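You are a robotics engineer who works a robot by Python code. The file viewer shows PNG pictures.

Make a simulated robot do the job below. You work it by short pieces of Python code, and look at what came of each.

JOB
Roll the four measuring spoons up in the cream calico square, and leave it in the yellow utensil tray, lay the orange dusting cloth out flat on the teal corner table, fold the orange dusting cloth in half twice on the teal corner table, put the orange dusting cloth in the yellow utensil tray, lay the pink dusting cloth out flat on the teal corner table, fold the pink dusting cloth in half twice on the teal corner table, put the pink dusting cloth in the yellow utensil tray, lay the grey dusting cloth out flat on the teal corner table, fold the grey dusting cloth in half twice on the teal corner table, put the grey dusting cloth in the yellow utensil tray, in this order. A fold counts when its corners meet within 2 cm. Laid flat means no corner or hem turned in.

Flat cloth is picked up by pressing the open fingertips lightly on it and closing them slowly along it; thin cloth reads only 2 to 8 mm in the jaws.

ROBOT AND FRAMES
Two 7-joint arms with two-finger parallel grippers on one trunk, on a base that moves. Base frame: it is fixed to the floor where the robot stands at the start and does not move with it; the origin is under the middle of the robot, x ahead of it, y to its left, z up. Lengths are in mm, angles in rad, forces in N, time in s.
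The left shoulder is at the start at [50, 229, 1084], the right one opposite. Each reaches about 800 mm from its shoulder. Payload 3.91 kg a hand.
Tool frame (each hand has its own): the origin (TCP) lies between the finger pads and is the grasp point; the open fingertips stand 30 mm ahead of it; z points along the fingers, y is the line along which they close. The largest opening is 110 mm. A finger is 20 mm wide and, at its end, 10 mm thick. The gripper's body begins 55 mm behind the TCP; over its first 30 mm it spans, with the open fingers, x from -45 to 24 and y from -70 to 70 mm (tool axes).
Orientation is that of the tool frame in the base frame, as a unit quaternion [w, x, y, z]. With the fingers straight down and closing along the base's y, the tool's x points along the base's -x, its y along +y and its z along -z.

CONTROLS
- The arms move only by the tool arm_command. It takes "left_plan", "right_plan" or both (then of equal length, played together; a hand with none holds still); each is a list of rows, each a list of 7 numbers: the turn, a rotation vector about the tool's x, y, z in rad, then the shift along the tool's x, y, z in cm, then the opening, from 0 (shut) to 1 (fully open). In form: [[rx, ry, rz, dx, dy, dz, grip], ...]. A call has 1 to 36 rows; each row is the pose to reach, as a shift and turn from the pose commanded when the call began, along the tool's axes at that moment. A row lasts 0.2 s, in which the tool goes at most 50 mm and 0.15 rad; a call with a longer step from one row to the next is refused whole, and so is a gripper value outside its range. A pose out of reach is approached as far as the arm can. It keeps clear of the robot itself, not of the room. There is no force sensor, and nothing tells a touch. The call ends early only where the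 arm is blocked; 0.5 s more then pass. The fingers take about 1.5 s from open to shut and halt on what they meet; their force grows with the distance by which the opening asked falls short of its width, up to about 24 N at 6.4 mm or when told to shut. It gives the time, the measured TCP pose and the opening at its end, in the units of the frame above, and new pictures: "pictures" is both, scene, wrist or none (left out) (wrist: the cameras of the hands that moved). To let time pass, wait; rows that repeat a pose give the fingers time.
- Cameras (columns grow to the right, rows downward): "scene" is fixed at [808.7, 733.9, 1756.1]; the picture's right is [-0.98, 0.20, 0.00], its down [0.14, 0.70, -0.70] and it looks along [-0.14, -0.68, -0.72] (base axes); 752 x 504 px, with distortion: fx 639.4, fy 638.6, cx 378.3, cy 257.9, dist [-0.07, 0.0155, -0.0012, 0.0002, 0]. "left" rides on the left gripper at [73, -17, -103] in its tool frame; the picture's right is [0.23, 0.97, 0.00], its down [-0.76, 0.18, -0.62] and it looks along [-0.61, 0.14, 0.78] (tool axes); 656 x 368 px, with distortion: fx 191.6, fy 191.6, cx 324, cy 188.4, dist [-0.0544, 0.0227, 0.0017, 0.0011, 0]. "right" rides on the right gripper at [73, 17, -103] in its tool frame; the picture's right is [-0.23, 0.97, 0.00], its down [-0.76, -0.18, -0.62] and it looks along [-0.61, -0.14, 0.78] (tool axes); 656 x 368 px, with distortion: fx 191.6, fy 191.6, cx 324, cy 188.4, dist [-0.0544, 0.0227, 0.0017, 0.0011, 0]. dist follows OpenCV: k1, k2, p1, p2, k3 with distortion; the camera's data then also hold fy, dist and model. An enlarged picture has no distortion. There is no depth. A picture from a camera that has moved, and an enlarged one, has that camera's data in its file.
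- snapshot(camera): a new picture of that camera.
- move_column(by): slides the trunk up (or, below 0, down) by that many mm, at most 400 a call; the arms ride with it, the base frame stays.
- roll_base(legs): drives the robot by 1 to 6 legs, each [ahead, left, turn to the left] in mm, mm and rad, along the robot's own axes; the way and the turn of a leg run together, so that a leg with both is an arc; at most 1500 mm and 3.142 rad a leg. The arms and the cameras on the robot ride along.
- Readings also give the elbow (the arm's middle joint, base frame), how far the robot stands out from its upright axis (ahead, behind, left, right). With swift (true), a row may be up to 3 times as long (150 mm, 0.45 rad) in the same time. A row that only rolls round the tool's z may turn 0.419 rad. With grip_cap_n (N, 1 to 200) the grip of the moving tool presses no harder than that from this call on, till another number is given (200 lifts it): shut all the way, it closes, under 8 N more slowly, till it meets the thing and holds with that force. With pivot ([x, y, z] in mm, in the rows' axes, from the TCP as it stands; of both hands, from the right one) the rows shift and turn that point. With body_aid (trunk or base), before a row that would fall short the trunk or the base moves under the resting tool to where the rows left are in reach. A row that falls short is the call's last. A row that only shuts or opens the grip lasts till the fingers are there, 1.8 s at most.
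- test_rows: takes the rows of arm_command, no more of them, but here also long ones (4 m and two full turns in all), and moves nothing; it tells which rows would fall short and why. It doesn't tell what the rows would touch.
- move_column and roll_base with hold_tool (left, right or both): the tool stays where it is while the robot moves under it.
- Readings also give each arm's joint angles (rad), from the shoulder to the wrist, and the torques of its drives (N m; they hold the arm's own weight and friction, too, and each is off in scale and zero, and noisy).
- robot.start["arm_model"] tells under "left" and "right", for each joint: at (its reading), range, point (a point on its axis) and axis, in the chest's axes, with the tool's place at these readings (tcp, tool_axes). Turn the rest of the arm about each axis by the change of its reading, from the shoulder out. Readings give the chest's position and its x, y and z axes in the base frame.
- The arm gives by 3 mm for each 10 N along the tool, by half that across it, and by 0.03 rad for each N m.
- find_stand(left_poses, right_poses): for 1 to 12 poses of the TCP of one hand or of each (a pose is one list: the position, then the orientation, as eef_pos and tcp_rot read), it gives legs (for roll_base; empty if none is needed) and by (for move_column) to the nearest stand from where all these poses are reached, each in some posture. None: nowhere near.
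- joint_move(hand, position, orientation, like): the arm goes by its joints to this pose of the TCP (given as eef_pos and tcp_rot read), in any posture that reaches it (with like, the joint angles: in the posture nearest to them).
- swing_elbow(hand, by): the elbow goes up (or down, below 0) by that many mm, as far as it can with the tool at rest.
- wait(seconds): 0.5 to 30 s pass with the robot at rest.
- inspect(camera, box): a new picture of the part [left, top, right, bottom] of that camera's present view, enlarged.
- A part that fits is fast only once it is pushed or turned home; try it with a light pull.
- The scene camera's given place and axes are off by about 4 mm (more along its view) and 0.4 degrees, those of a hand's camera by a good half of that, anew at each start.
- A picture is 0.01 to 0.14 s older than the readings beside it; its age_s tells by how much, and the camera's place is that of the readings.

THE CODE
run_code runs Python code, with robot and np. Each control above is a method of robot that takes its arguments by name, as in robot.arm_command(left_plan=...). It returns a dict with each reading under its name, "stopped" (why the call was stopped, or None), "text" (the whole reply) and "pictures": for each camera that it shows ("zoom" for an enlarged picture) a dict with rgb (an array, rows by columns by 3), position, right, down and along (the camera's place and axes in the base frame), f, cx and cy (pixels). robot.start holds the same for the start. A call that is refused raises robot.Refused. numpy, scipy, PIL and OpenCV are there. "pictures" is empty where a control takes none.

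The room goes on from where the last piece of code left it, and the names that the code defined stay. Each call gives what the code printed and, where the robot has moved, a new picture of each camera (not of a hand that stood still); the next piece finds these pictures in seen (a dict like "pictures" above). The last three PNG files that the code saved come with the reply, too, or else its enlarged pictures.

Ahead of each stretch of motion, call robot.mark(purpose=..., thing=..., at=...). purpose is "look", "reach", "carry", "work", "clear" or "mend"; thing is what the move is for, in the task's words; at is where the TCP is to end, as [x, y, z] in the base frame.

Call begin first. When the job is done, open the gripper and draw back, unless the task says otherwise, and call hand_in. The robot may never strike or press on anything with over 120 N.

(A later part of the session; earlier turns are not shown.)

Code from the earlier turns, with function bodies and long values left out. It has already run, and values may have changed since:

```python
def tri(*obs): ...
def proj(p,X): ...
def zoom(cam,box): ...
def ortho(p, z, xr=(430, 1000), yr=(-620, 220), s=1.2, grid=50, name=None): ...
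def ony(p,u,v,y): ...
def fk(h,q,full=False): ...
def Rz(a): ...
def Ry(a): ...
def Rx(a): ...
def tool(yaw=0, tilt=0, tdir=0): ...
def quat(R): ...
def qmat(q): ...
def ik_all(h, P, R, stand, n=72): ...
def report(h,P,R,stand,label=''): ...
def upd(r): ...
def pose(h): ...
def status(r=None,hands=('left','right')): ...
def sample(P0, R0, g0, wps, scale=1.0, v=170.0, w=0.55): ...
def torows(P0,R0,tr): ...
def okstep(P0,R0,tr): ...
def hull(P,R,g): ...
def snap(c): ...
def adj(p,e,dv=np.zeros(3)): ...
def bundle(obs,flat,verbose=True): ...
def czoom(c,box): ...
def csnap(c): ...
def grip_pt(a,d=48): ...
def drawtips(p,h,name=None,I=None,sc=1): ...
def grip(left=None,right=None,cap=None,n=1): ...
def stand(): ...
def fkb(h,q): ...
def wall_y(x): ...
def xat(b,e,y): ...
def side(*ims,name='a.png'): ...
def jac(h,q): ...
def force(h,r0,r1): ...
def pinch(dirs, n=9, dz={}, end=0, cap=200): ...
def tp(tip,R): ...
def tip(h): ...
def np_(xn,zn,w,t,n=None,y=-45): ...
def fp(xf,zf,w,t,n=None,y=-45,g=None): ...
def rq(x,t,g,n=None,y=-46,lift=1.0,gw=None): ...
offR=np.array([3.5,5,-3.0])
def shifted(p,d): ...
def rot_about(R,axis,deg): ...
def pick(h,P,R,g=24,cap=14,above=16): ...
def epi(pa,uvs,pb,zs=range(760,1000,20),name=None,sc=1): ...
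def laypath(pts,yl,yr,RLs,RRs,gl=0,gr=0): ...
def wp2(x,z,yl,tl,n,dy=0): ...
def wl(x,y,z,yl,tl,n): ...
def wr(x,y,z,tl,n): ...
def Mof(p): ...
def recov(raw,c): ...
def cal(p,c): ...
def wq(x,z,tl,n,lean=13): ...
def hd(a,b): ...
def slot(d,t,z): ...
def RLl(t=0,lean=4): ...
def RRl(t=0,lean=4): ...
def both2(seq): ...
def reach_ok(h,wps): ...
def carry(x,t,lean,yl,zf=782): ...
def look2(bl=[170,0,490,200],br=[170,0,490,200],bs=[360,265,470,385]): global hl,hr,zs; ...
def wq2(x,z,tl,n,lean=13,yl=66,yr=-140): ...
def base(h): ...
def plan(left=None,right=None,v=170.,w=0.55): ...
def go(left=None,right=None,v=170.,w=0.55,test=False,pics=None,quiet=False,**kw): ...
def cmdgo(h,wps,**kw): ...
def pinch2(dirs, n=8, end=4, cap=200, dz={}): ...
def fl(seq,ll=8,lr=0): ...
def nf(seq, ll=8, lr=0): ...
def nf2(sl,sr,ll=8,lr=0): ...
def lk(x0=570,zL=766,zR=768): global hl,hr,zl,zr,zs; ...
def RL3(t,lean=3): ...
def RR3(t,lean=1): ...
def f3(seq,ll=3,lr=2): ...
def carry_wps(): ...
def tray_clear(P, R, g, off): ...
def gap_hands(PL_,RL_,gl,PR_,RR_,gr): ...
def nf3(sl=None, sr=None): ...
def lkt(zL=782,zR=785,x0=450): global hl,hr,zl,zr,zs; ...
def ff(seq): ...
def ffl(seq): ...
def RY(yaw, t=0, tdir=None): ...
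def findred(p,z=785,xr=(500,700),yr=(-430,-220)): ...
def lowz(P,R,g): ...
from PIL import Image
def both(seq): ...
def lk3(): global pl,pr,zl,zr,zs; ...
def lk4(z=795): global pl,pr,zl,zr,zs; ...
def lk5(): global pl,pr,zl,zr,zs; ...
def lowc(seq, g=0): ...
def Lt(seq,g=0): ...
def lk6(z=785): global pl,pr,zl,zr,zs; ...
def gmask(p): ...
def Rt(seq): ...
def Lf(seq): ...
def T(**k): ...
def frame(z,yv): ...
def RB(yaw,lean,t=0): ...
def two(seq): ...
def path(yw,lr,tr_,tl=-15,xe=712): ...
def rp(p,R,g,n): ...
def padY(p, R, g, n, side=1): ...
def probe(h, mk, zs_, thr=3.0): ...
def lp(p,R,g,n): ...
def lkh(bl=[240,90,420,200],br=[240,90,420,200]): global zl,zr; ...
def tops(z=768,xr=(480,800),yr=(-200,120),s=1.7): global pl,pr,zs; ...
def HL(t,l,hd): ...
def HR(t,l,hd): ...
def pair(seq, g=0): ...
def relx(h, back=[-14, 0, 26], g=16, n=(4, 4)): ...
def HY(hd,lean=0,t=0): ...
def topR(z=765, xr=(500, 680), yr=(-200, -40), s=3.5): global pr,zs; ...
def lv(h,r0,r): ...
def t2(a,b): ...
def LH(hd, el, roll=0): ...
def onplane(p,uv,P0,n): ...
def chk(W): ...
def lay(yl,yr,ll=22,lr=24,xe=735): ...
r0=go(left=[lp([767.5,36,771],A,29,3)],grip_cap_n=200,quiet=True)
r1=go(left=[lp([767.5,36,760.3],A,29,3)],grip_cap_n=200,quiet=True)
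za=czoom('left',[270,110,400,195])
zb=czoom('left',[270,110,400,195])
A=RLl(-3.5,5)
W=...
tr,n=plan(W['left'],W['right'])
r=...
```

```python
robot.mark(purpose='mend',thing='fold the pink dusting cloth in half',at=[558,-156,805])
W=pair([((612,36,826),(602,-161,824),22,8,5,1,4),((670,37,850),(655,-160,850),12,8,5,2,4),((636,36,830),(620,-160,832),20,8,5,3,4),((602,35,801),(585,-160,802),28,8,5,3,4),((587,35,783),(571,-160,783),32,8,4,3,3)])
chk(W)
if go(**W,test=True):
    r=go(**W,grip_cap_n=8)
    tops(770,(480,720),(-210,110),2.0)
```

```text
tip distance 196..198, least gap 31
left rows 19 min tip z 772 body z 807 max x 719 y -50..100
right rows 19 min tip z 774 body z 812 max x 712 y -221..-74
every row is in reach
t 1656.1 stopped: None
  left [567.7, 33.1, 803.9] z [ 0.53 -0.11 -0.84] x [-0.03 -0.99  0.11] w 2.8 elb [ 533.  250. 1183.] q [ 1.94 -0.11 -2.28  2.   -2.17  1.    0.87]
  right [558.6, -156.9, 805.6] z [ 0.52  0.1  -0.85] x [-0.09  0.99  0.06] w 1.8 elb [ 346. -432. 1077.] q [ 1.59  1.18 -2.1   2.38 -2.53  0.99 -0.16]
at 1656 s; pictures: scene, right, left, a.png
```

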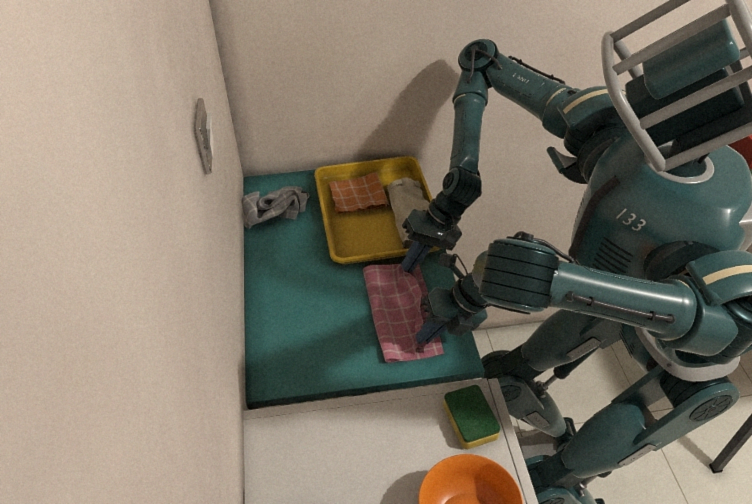

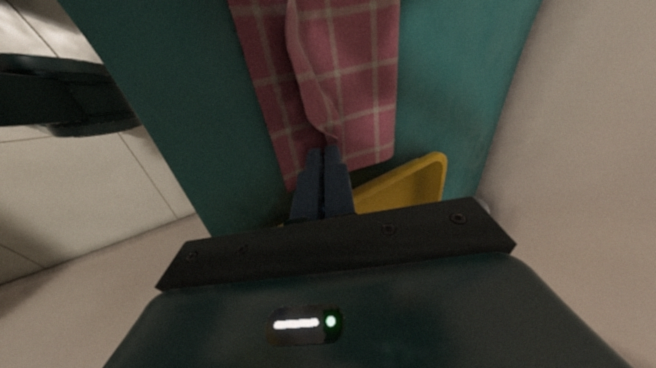

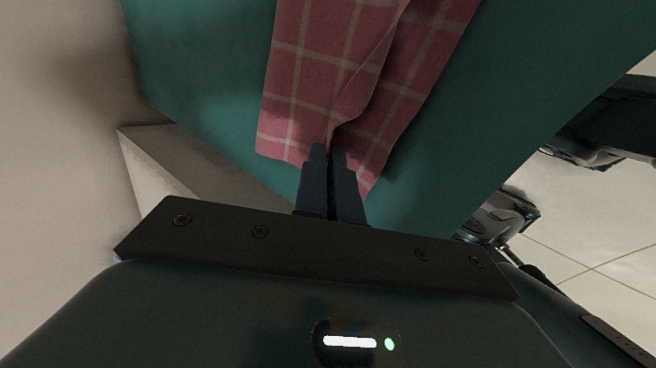

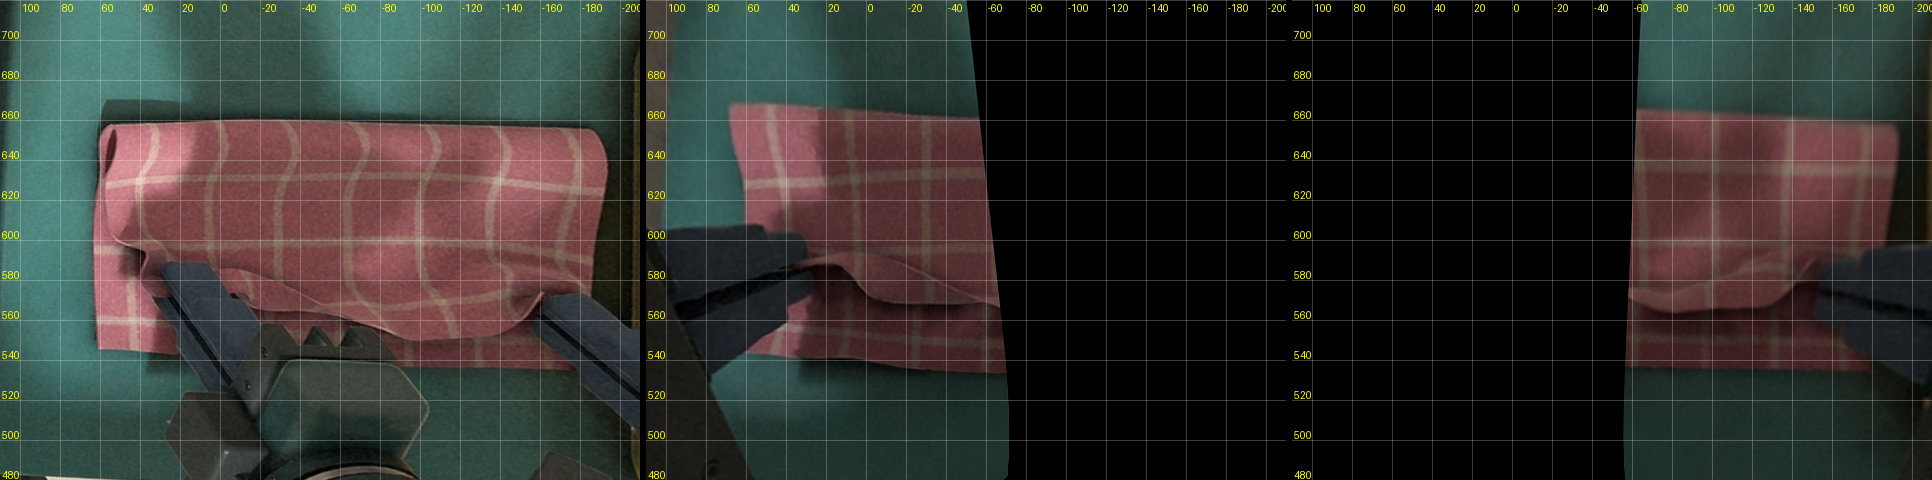

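```python
robot.mark(purpose='clear',thing='pink dusting cloth',at=[545,-157,835])
W=dict(left=relx('left',back=[-20,0,24]),right=relx('right',back=[-16,0,26]))
W['left']+=[lp([565,90,850],RLl(15,8),20,4),lp([560,200,930],RLl(5,6),20,5)]
W['right']+=[rp([575,-140,850],RB(-75,4,18),24,4),rp([585,-90,870],RB(-45,0,5),30,5)]
chk(W)
if go(**W,test=True):
    r=go(**W,grip_cap_n=200)
    tops(769,(480,720),(-210,110),2.0)
    za=czoom('scene',[405,330,460,375]);zb=czoom('scene',[385,245,445,290]);side(za['rgb'],zb['rgb'],name='b.png')
```

```text
tip distance 195..307, least gap 31
left rows 17 min tip z 772 body z 808 max x 626 y -49..266
right rows 17 min tip z 774 body z 813 max x 659 y -218..4
every row is in reach
t 1660.2 stopped: None
  left [557.9, 203.4, 960.4] z [ 0.07 -0.11 -0.99] x [-0.07 -0.99  0.11] w 19.8 elb [ 440.  488. 1250.] q [ 2.34  0.69 -2.2   2.18 -1.17  1.07 -0.36]
  right [582.5, -88.5, 900.2] z [ 0.08 -0.   -1.  ] x [-0.7   0.71 -0.06] w 29.9 elb [ 444. -355. 1153.] q [ 1.89  0.76 -1.93  2.07 -1.51  1.32 -1.12]
at 1660 s; pictures: scene, right, left, a.png, b.png
```

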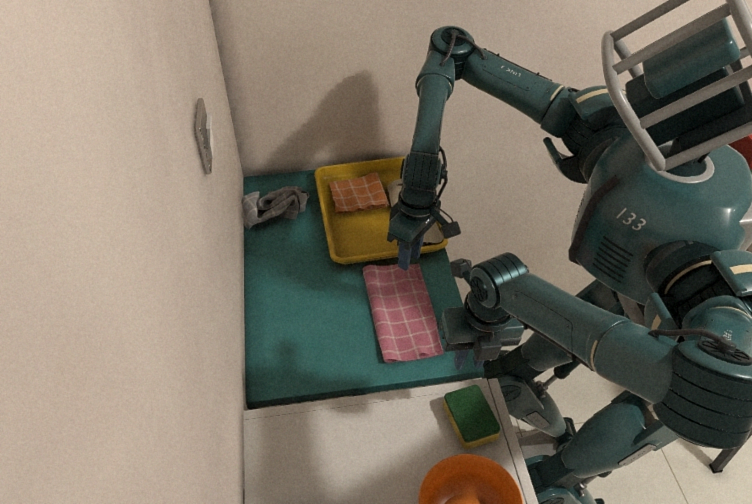

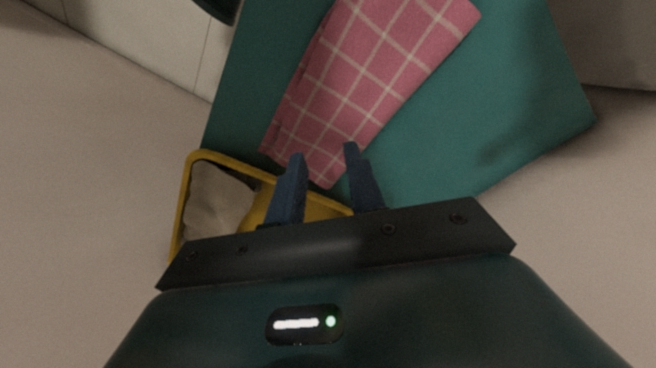

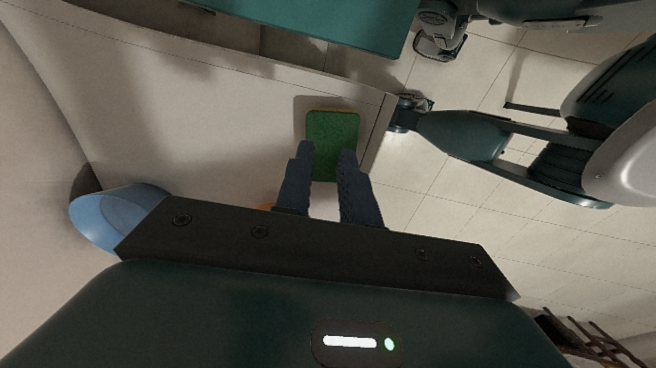

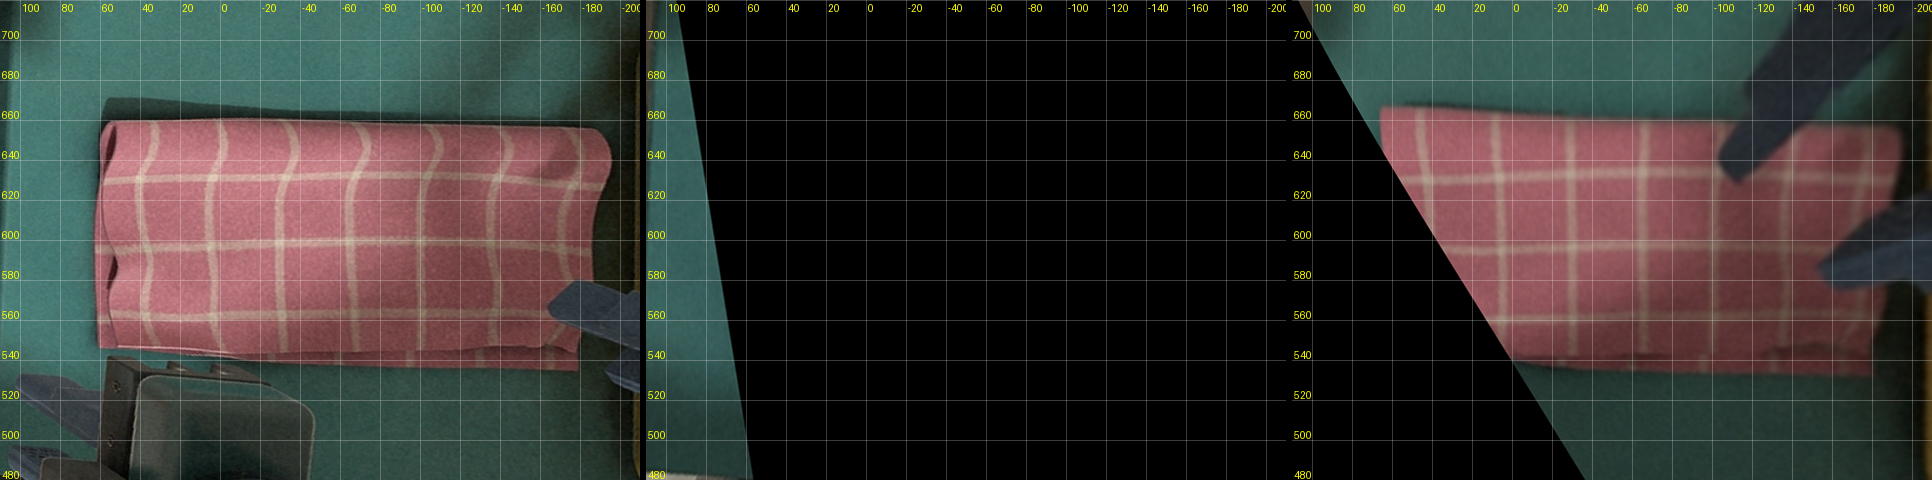

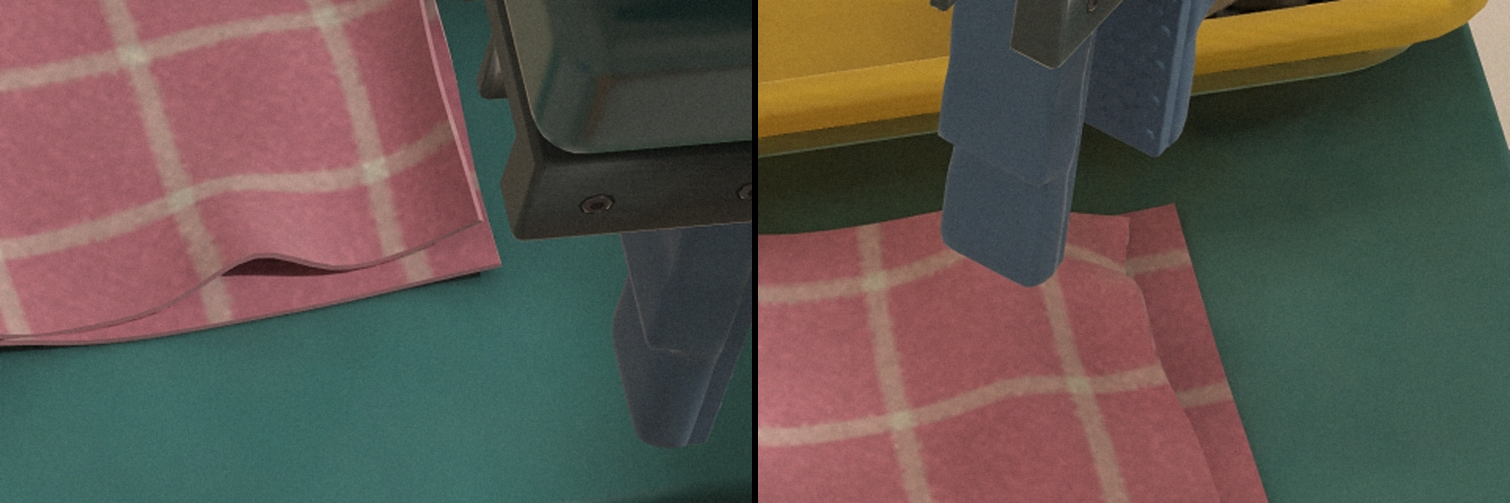

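```python
robot.wait(seconds=1.5)
robot.mark(purpose='reach',thing='pink dusting cloth',at=[588,36,795])
W=dict(right=[rp([587,0,835],HY(-8,-2),44,5),rp([588,35,795],HY(0,-2.5),48,4)],left=[lp([535,295,955],RLl(0,4),20,7)])
chk(W)
if go(**W,test=True):
    r=go(**W,grip_cap_n=200)
    topR(765.5,(530,680),(-10,100),4.0)
    zb=czoom('right',[290,90,420,190]);Image.fromarray(zb['rgb']).save('b.png')
```

```text
tip distance 305..322, least gap 131
left rows 11 min tip z 929 body z 1006 max x 624 y 126..355
right rows 11 min tip z 794 body z 877 max x 658 y -163..112
every row is in reach
t 1664.7 stopped: None
  left [535.7, 297.1, 984.9] z [-0.01 -0.07 -1.  ] x [-0.06 -1.    0.07] w 19.8 elb [ 380.  566. 1203.] q [ 2.39  1.04 -2.17  2.22 -1.14  1.39 -0.56]
  right [588.4, 37.5, 825.3] z [ 0.   -0.04 -1.  ] x [-1. -0.  0.] w 47.6 elb [ 523. -231. 1114.] q [ 1.69  0.3  -1.93  1.77 -1.53  1.27 -1.73]
at 1665 s; pictures: scene, right, left, a.png, b.png
```

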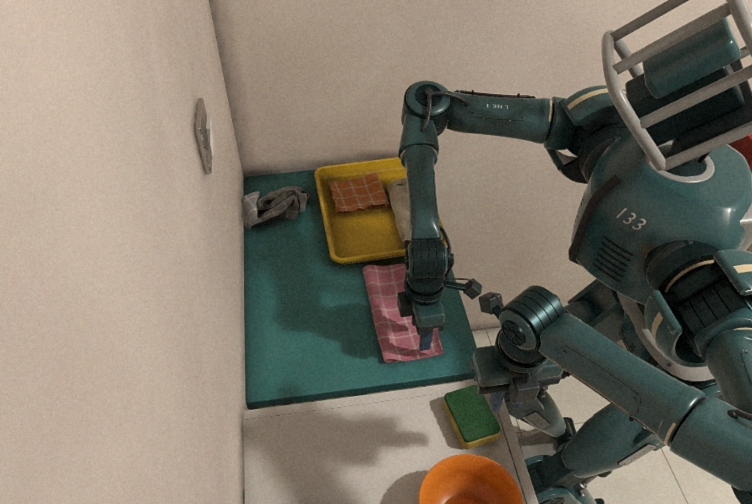

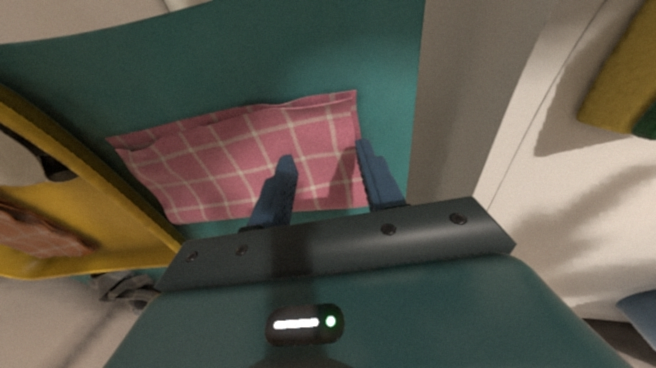

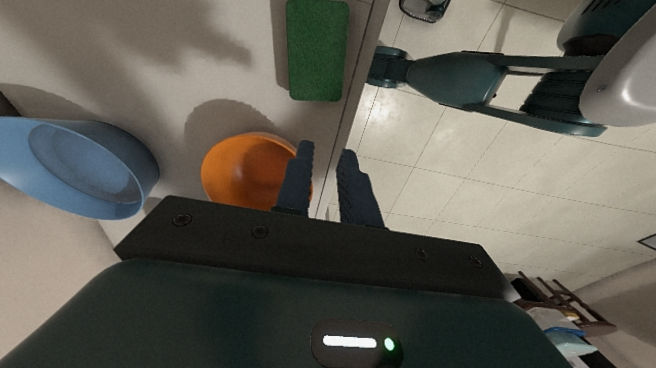

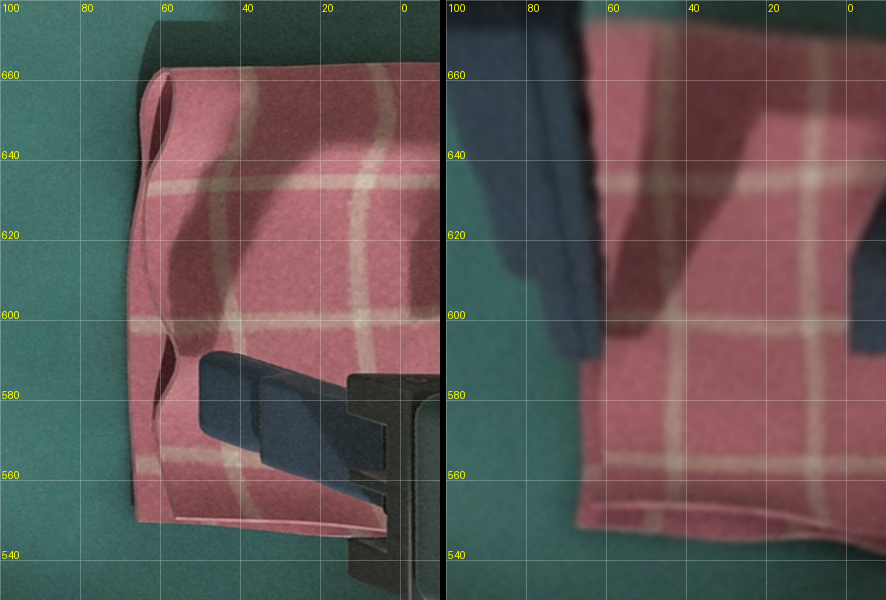

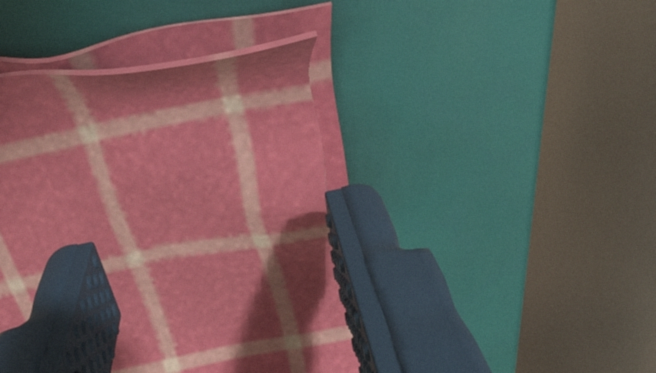

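```python
r0=go(right=[rp([588,37.6,772],HY(0,-2.0),48,3)],grip_cap_n=200,quiet=True)
r1=go(right=[rp([588,37.6,760.5],HY(0,-2.0),48,3)],grip_cap_n=200,quiet=True);lv('right',r0,r1)
r1=go(right=[rp([588,37.6,760],HY(0,-2.8),48,2)],grip_cap_n=200,quiet=True);lv('right',r0,r1)
print(tip('right'))
zb=czoom('right',[290,100,400,185]);z3=czoom('scene',[400,325,455,370]);side(zb['rgb'],z3['rgb'],name='b.png')
```

```text
lean -1.49 centre z 766.41  +y finger 765.72  -y finger 767.10  F 16.1
  lean -1.83 centre z 766.52  +y finger 765.67  -y finger 767.37  F 19.0
[588.12092844  39.54037046 766.51559593]
at 1667 s; pictures: scene, right, b.png
```

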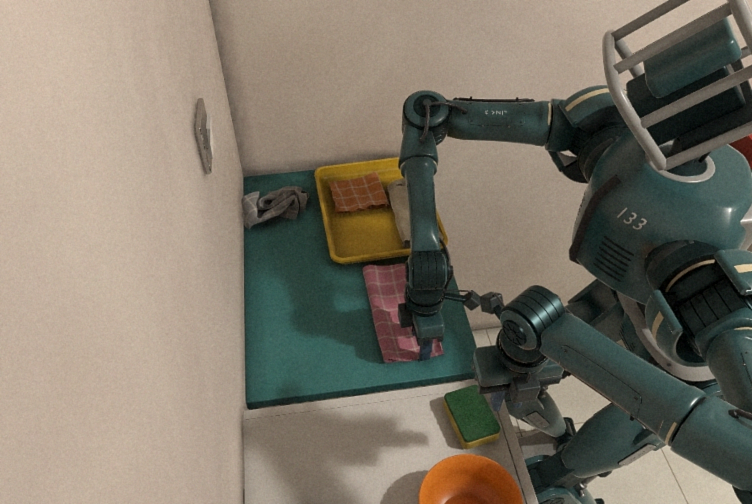

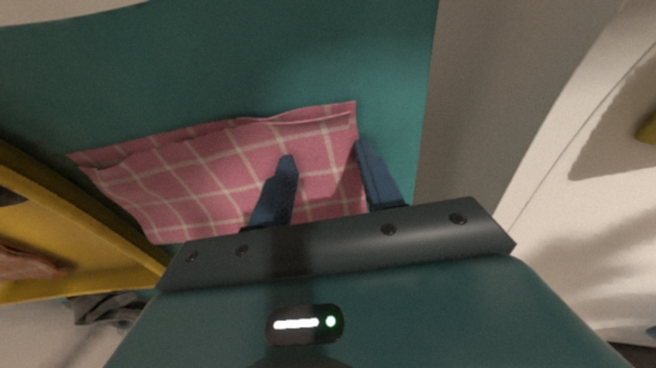

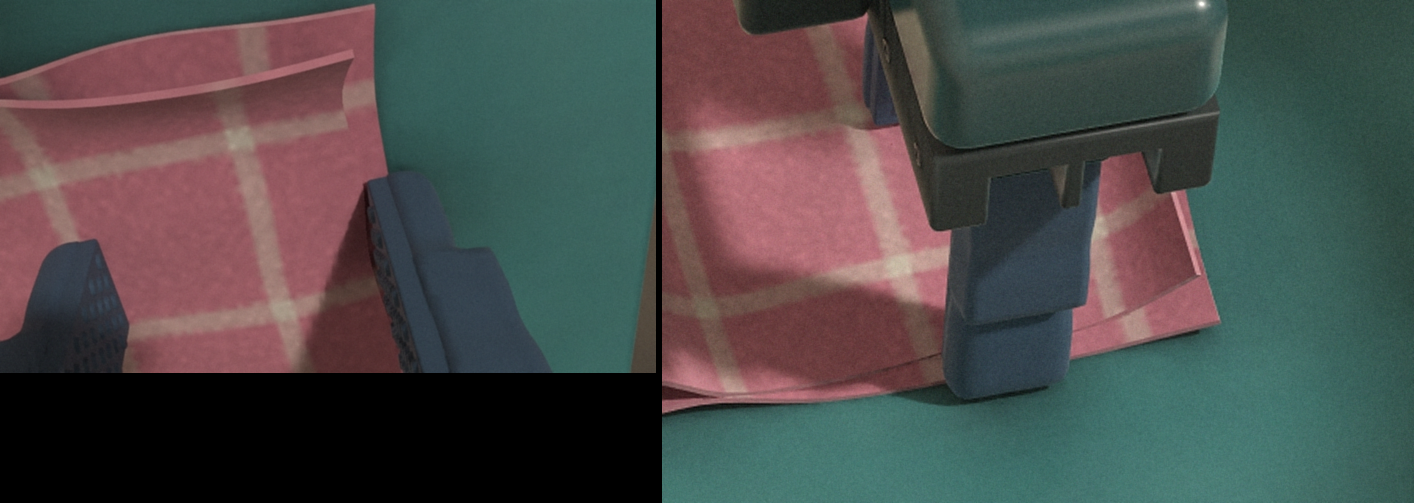

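```python
for l in (-1.0,0.0):
    r1=go(right=[rp([588,37.6,760.5],HY(0,l),48,2)],grip_cap_n=200,quiet=True);lv('right',r0,r1)
print(tip('right'))
```

```text
lean -0.57 centre z 766.10  +y finger 765.84  -y finger 766.37  F 15.7
  lean 0.57 centre z 765.50  +y finger 765.77  -y finger 765.23  F 12.9
[588.41969641  39.100111   765.50173995]
at 1669 s; pictures: scene
```

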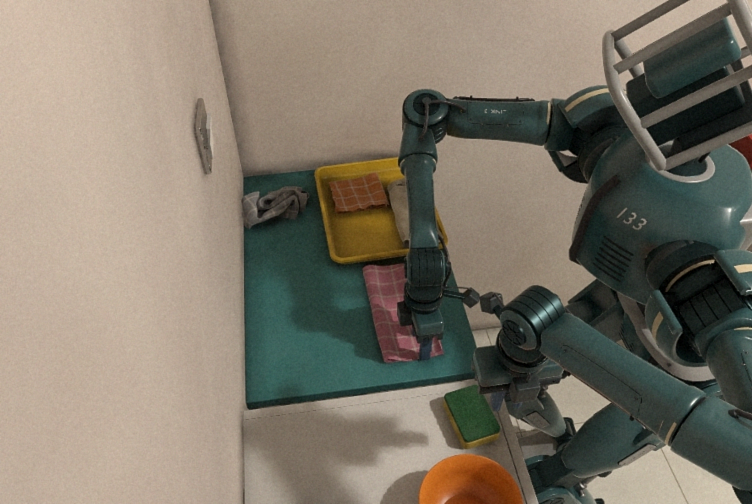

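```python
for l in (1.0,):
    r1=go(right=[rp([588,37.6,760.5],HY(0,l),48,2)],grip_cap_n=200,quiet=True);lv('right',r0,r1)
zb=czoom('right',[270,100,400,185]);z3=czoom('scene',[400,325,455,370]);side(zb['rgb'],z3['rgb'],name='b.png')
```

```text
lean 1.26 centre z 765.71  +y finger 766.29  -y finger 765.12  F 15.3
at 1669 s; pictures: scene, b.png
```

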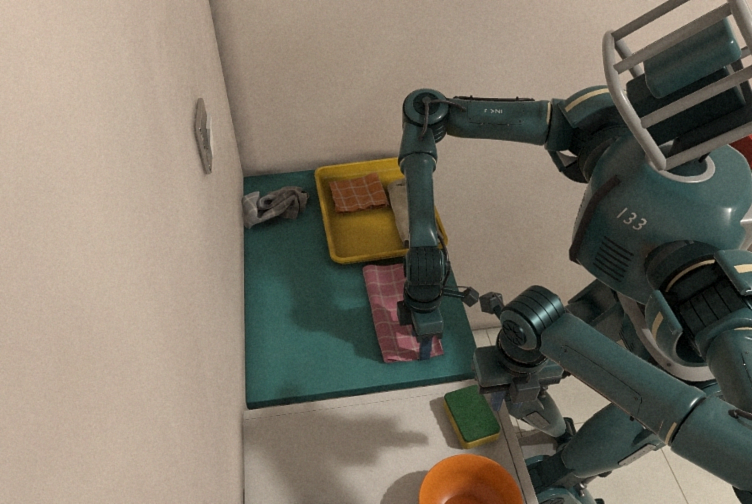

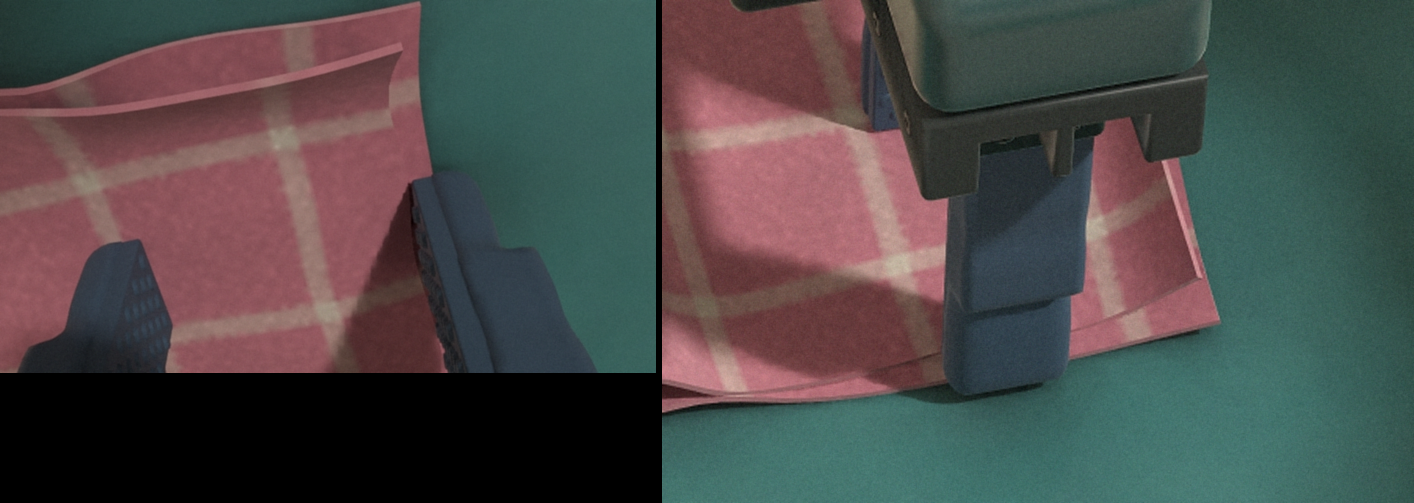

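```python
robot.mark(purpose='work',thing='fold the pink dusting cloth in half again',at=[585,-120,815])
W=[rp([588,37.6,760.3],HY(0,0.25),48,1),rp([588,37.6-22*0.15,760.3],HY(0,0.3),26,7)]
r2=go(right=W,grip_cap_n=200,quiet=True);lv('right',r0,r2)
zb=czoom('right',[260,90,400,185]);z3=czoom('scene',[390,320,460,375]);side(zb['rgb'],z3['rgb'],name='b.png')
```

```text
lean 0.57 centre z 765.70  +y finger 765.86  -y finger 765.55  F 14.0
at 1671 s; pictures: scene, right, b.png
```

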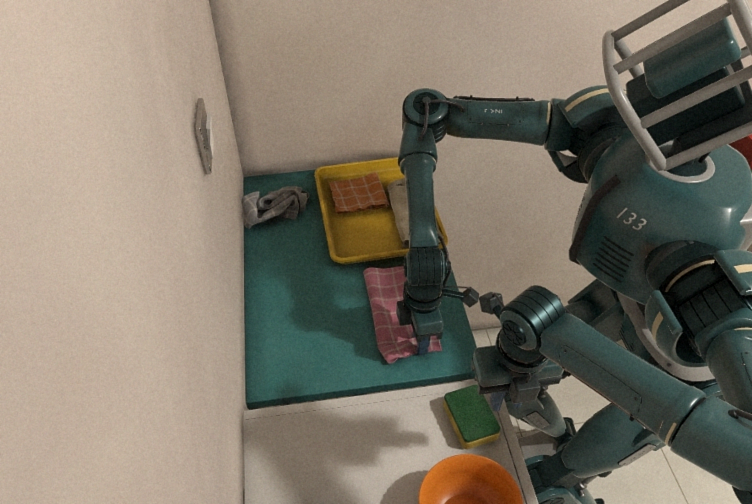

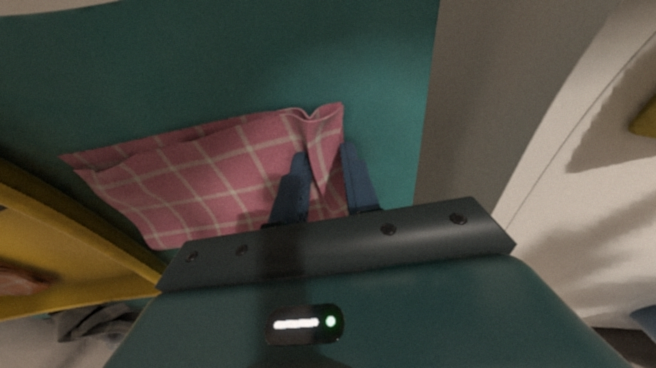

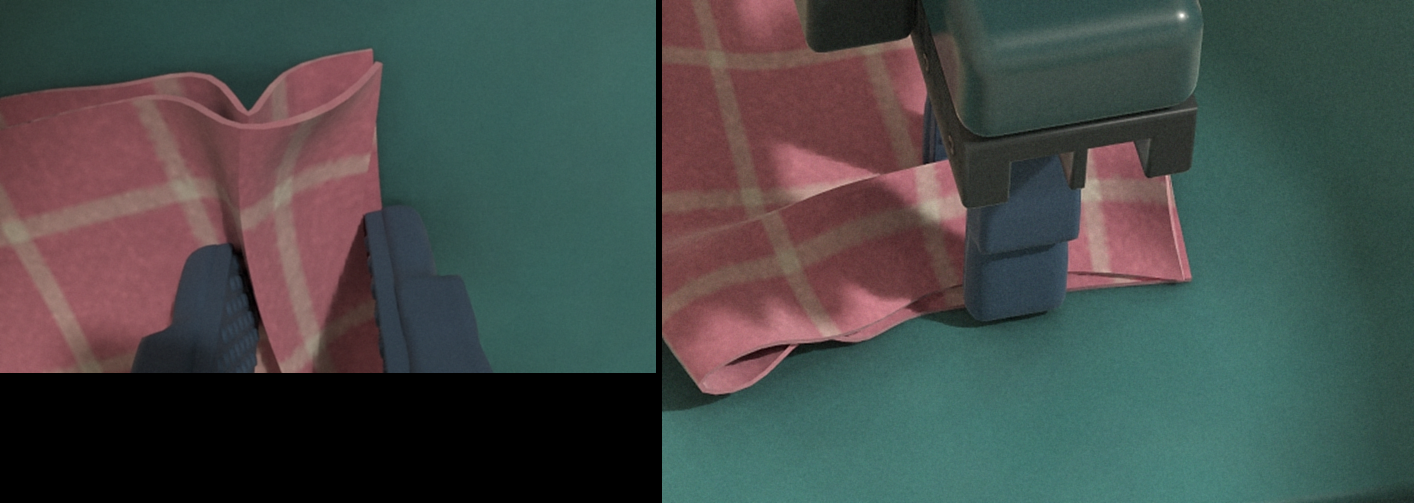

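```python
W=[rp([588,37.6-(48-g)*0.15,760.5],HY(0,l),g,n) for g,l,n in [(14,0.3,4),(7,0.3,2)]]
r2=go(right=W,grip_cap_n=200,quiet=True);lv('right',r0,r2)
r=pinch2({'right':[0,0,0]},n=2,end=0,cap=7)
r=go(right=[rp([588,28,790],HY(0,0),0,4)],grip_cap_n=7)
zb=czoom('right',[260,90,400,185]);z3=czoom('scene',[375,300,460,375]);side(zb['rgb'],z3['rgb'],name='b.png')
topR(765.5,(500,700),(-210,90),2.4)
```

```text
lean 0.46 centre z 765.60  +y finger 765.65  -y finger 765.55  F 15.2
t 1674.6 stopped: None
  right [588.8, 33.6, 795.6] z [ 0.    0.01 -1.  ] x [-1. -0. -0.] w 4.6 elb [ 521. -239. 1097.] q [ 1.64  0.32 -1.97  1.77 -1.58  1.18 -1.74]
t 1675.9 stopped: None
  right [587.7, 29.4, 820.2] z [ 0. -0. -1.] x [-1. -0. -0.] w 4.6 elb [ 518. -245. 1111.] q [ 1.68  0.34 -1.94  1.81 -1.54  1.23 -1.74]
at 1676 s; pictures: scene, right, b.png, a.png
```

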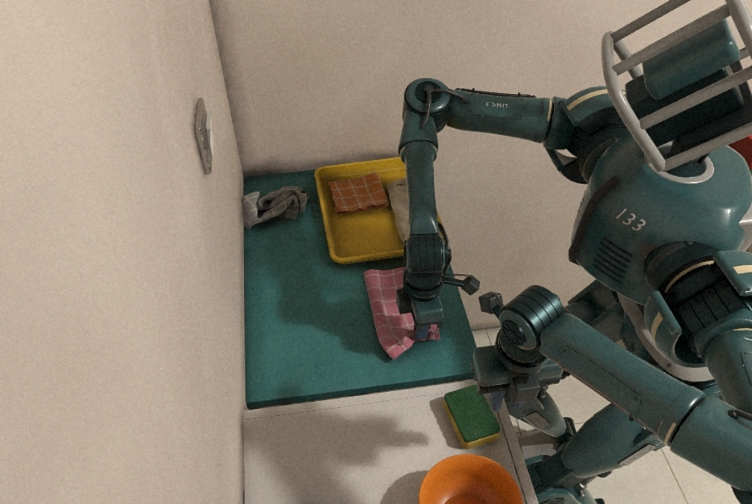

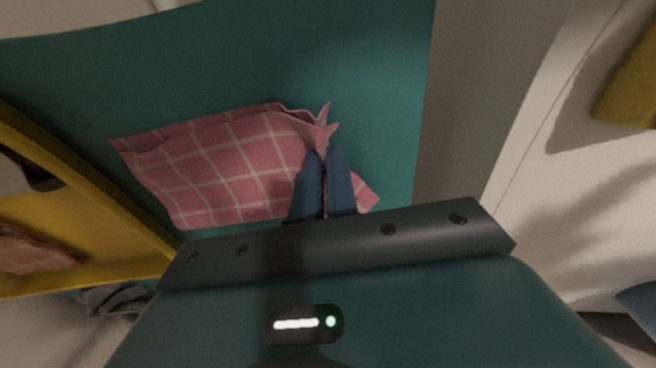

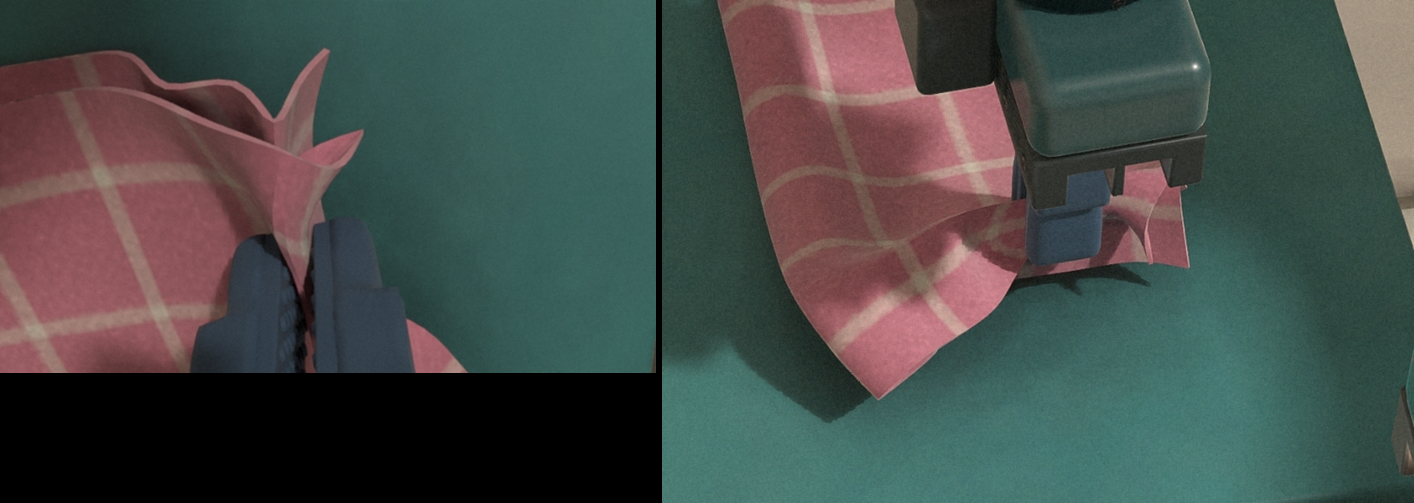

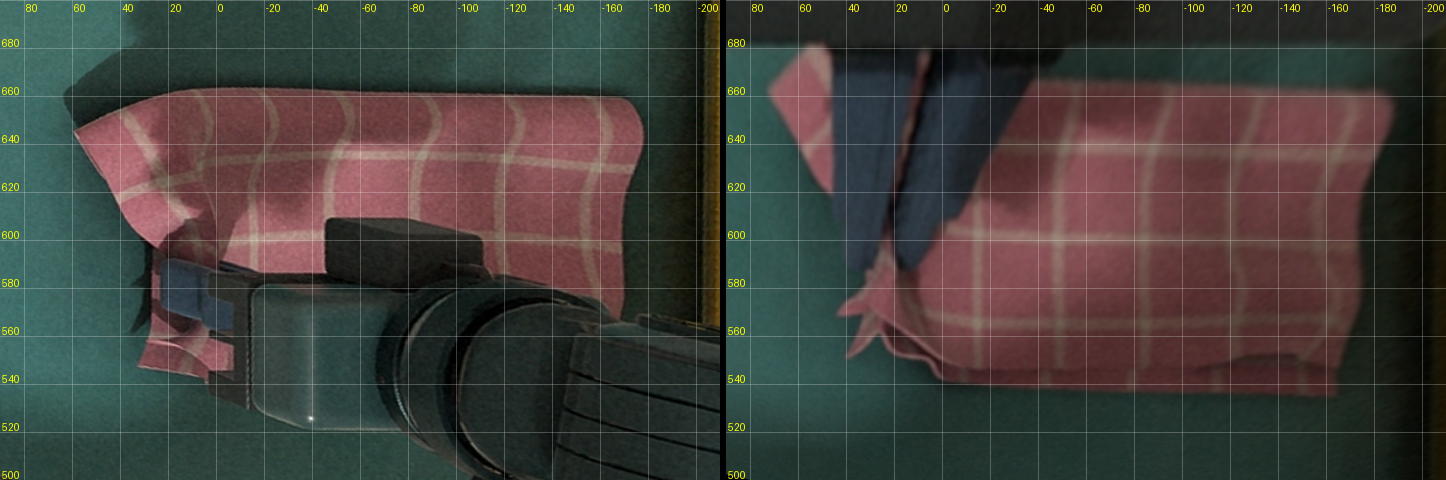

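```python
W=[rp([587,4,822],HY(-0.5,6),0,4),rp([585,-38,835],HY(-1.5,16),0,4),rp([584,-78,825],HY(-2.5,26),0,4),rp([583,-109,796],HY(-3,32),0,4)]
tr,n=plan(None,W);print(min((tray_clear(*b,offR+np.array([-15,0,0])) for b in tr['right']),key=lambda q:q[0]))
if T(right=W):
    r=go(right=W,grip_cap_n=7)
    topR(767,(500,700),(-210,20),2.6)
    z1=czoom('scene',[350,250,440,335]);z2=czoom('right',[230,70,430,200]);side(z1['rgb'],z2['rgb'],name='b.png')
```

```text
(25.7, array([ 604., -123.,  794.]))
t 1679.5 stopped: None
  right [582.2, -123.7, 821.0] z [ 0.02  0.53 -0.85] x [-1.    0.05  0.  ] w 4.4 elb [ 368. -421. 1069.] q [ 1.5   1.11 -1.83  1.95 -1.27  0.9  -2.48]
at 1679 s; pictures: scene, right, a.png, b.png
```

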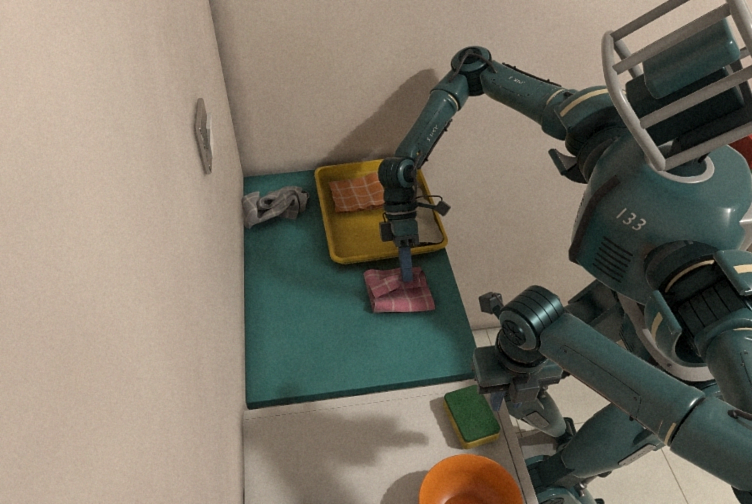

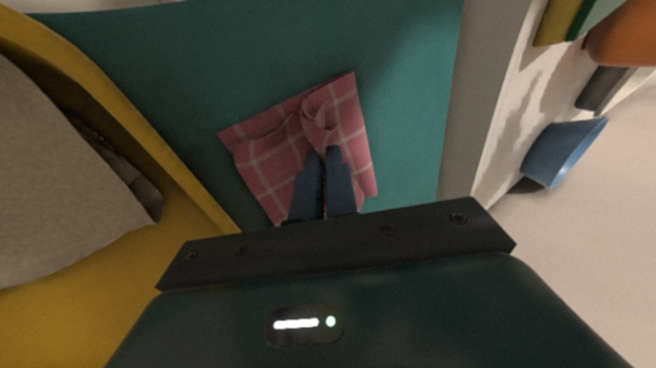

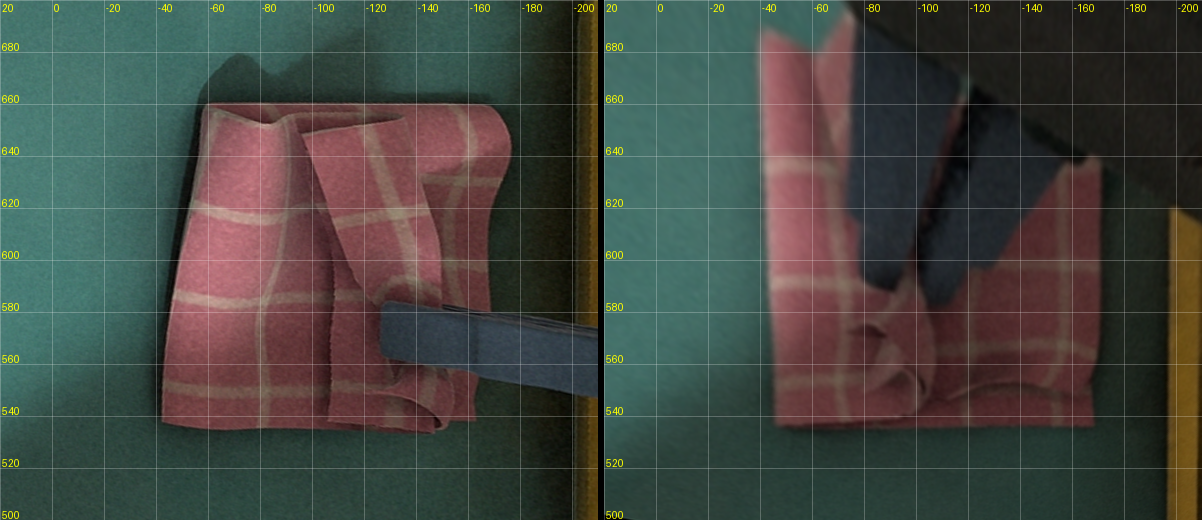

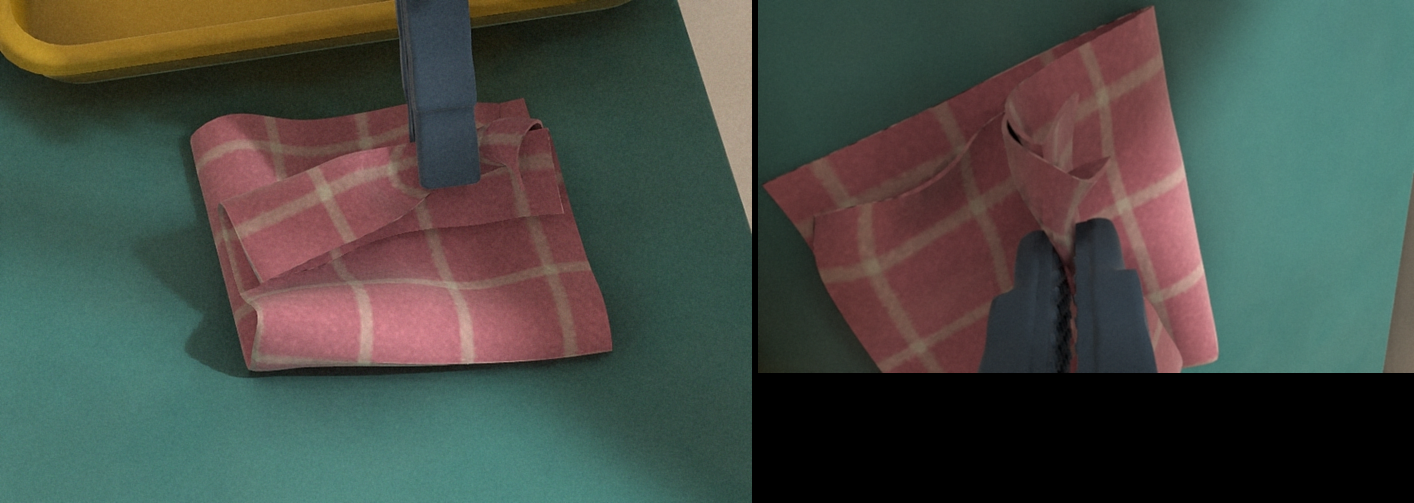

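```python
R=HY(-3,34)
W0=[rp([584,-116,786],R,0,3)]
W=[padY([584,-116,788],R,22,5,1),padY([583,-138,795],R,24,4,1),padY([582,-158,816],HY(-3,28),24,3,1),rp([583,-150,862],HY(-2,8),26,4),rp([590,-85,880],HY(0,0),30,4)]
tr,n=plan(None,W0+W);print(min((tray_clear(*b,offR+np.array([-15,0,0])) for b in tr['right']),key=lambda q:q[0]))
if T(right=W0+W):
    r=go(right=W0,grip_cap_n=7,quiet=True)
    robot.mark(purpose='clear',thing='pink dusting cloth',at=[590,-85,910])
    r=go(right=W,grip_cap_n=200)
    topR(767,(500,700),(-210,20),2.6)
    z1=shifted(czoom('scene',[350,250,440,335]),offR);z2=czoom('right',[210,70,390,190]);side(z1['rgb'],z2['rgb'],name='b.png')
```

```text
(2.9, array([ 602., -192.,  800.]))
t 1684.8 stopped: None
  right [590.3, -83.2, 910.2] z [-0.  0. -1.] x [-1.    0.01  0.  ] w 30.1 elb [ 454. -349. 1137.] q [ 1.81  0.74 -1.8   1.97 -1.43  1.44 -1.97]
at 1685 s; pictures: scene, right, a.png, b.png
```

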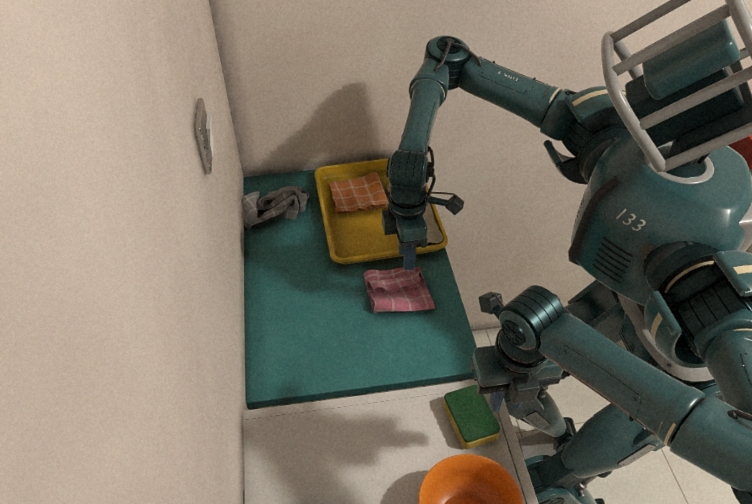

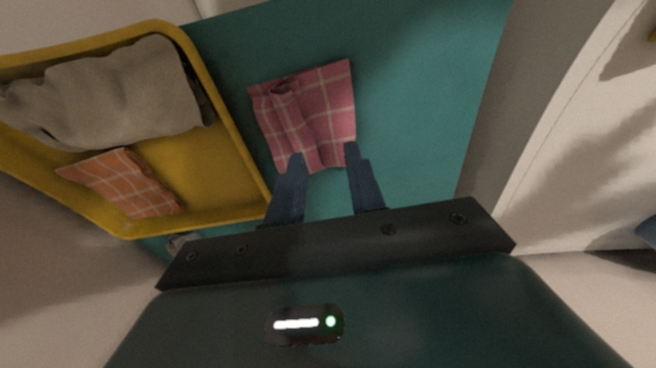

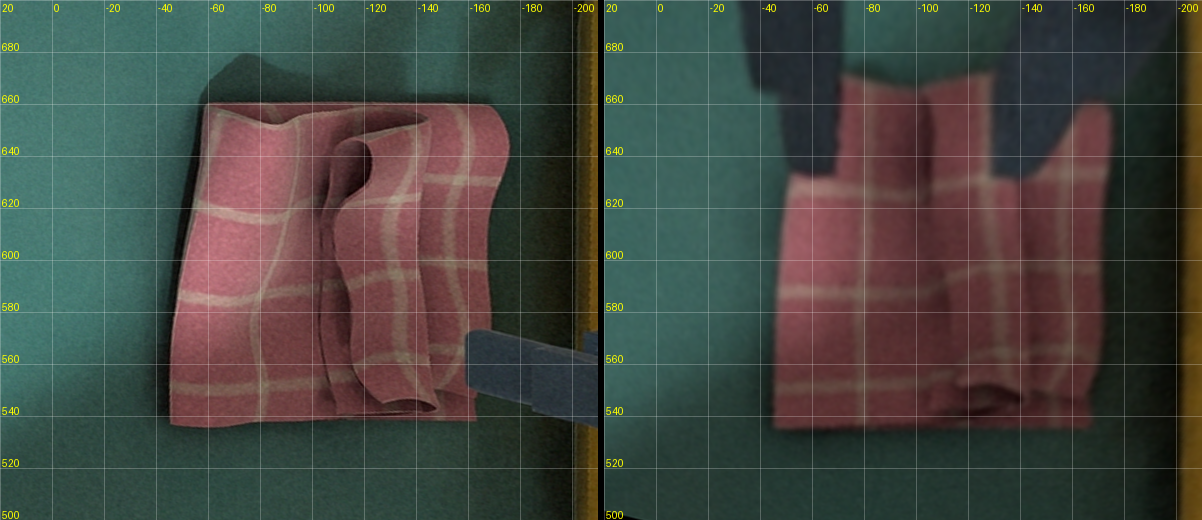

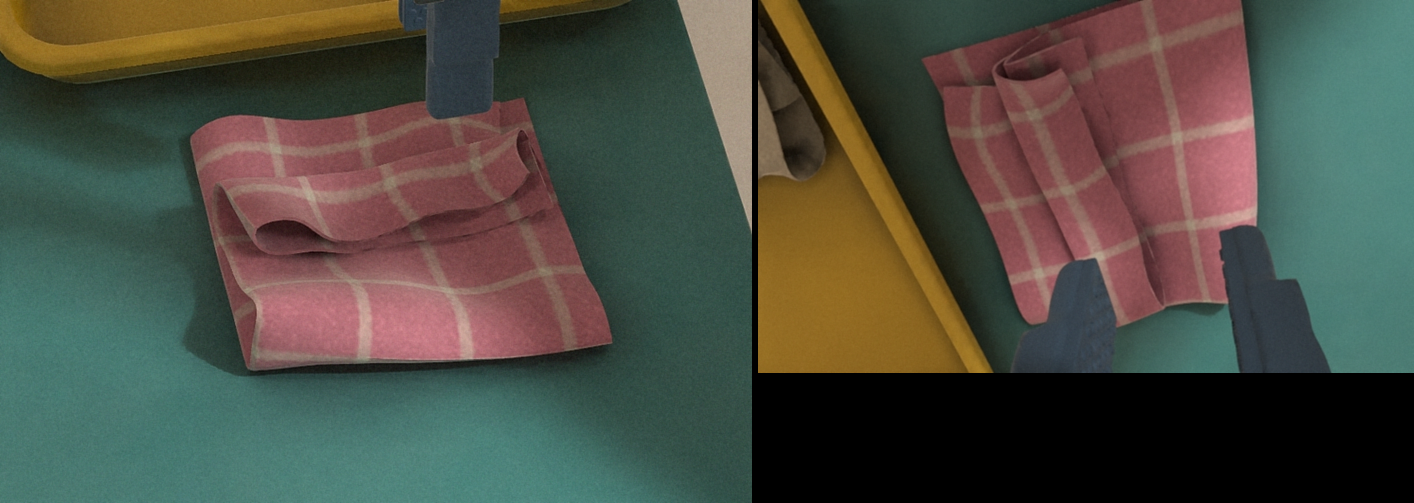

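```python
robot.mark(purpose='mend',thing='pink dusting cloth',at=[582,-120,795])
def pinopen(x,y,z,hd,seq,side=1): return [padY([x,y,z],HY(hd,l*side),g,n,side) for g,l,n in seq]
r0=go(right=[rp([584,-86,810],HY(-2,-4.5),6,4),rp([582,-86,778],HY(-2,-4.5),4,3)],grip_cap_n=200,quiet=True)
r1=go(right=pinopen(582,-85,763.3,-2,[(4,-4.5,3)]),grip_cap_n=200,quiet=True);lv('right',r0,r1)
r1=go(right=pinopen(582,-85,763.3,-2,[(20,-2.7,3),(42,-1.8,4)]),grip_cap_n=200,quiet=True);lv('right',r0,r1)
z1=czoom('scene',[350,250,440,335]);z2=czoom('right',[230,70,410,190]);side(z1['rgb'],z2['rgb'],name='b.png')
```

```text
lean -4.47 centre z 767.29  +y finger 766.92  -y finger 767.66  F 9.9
  lean -1.14 centre z 767.51  +y finger 767.03  -y finger 767.98  F 8.4
at 1690 s; pictures: scene, right, b.png
```

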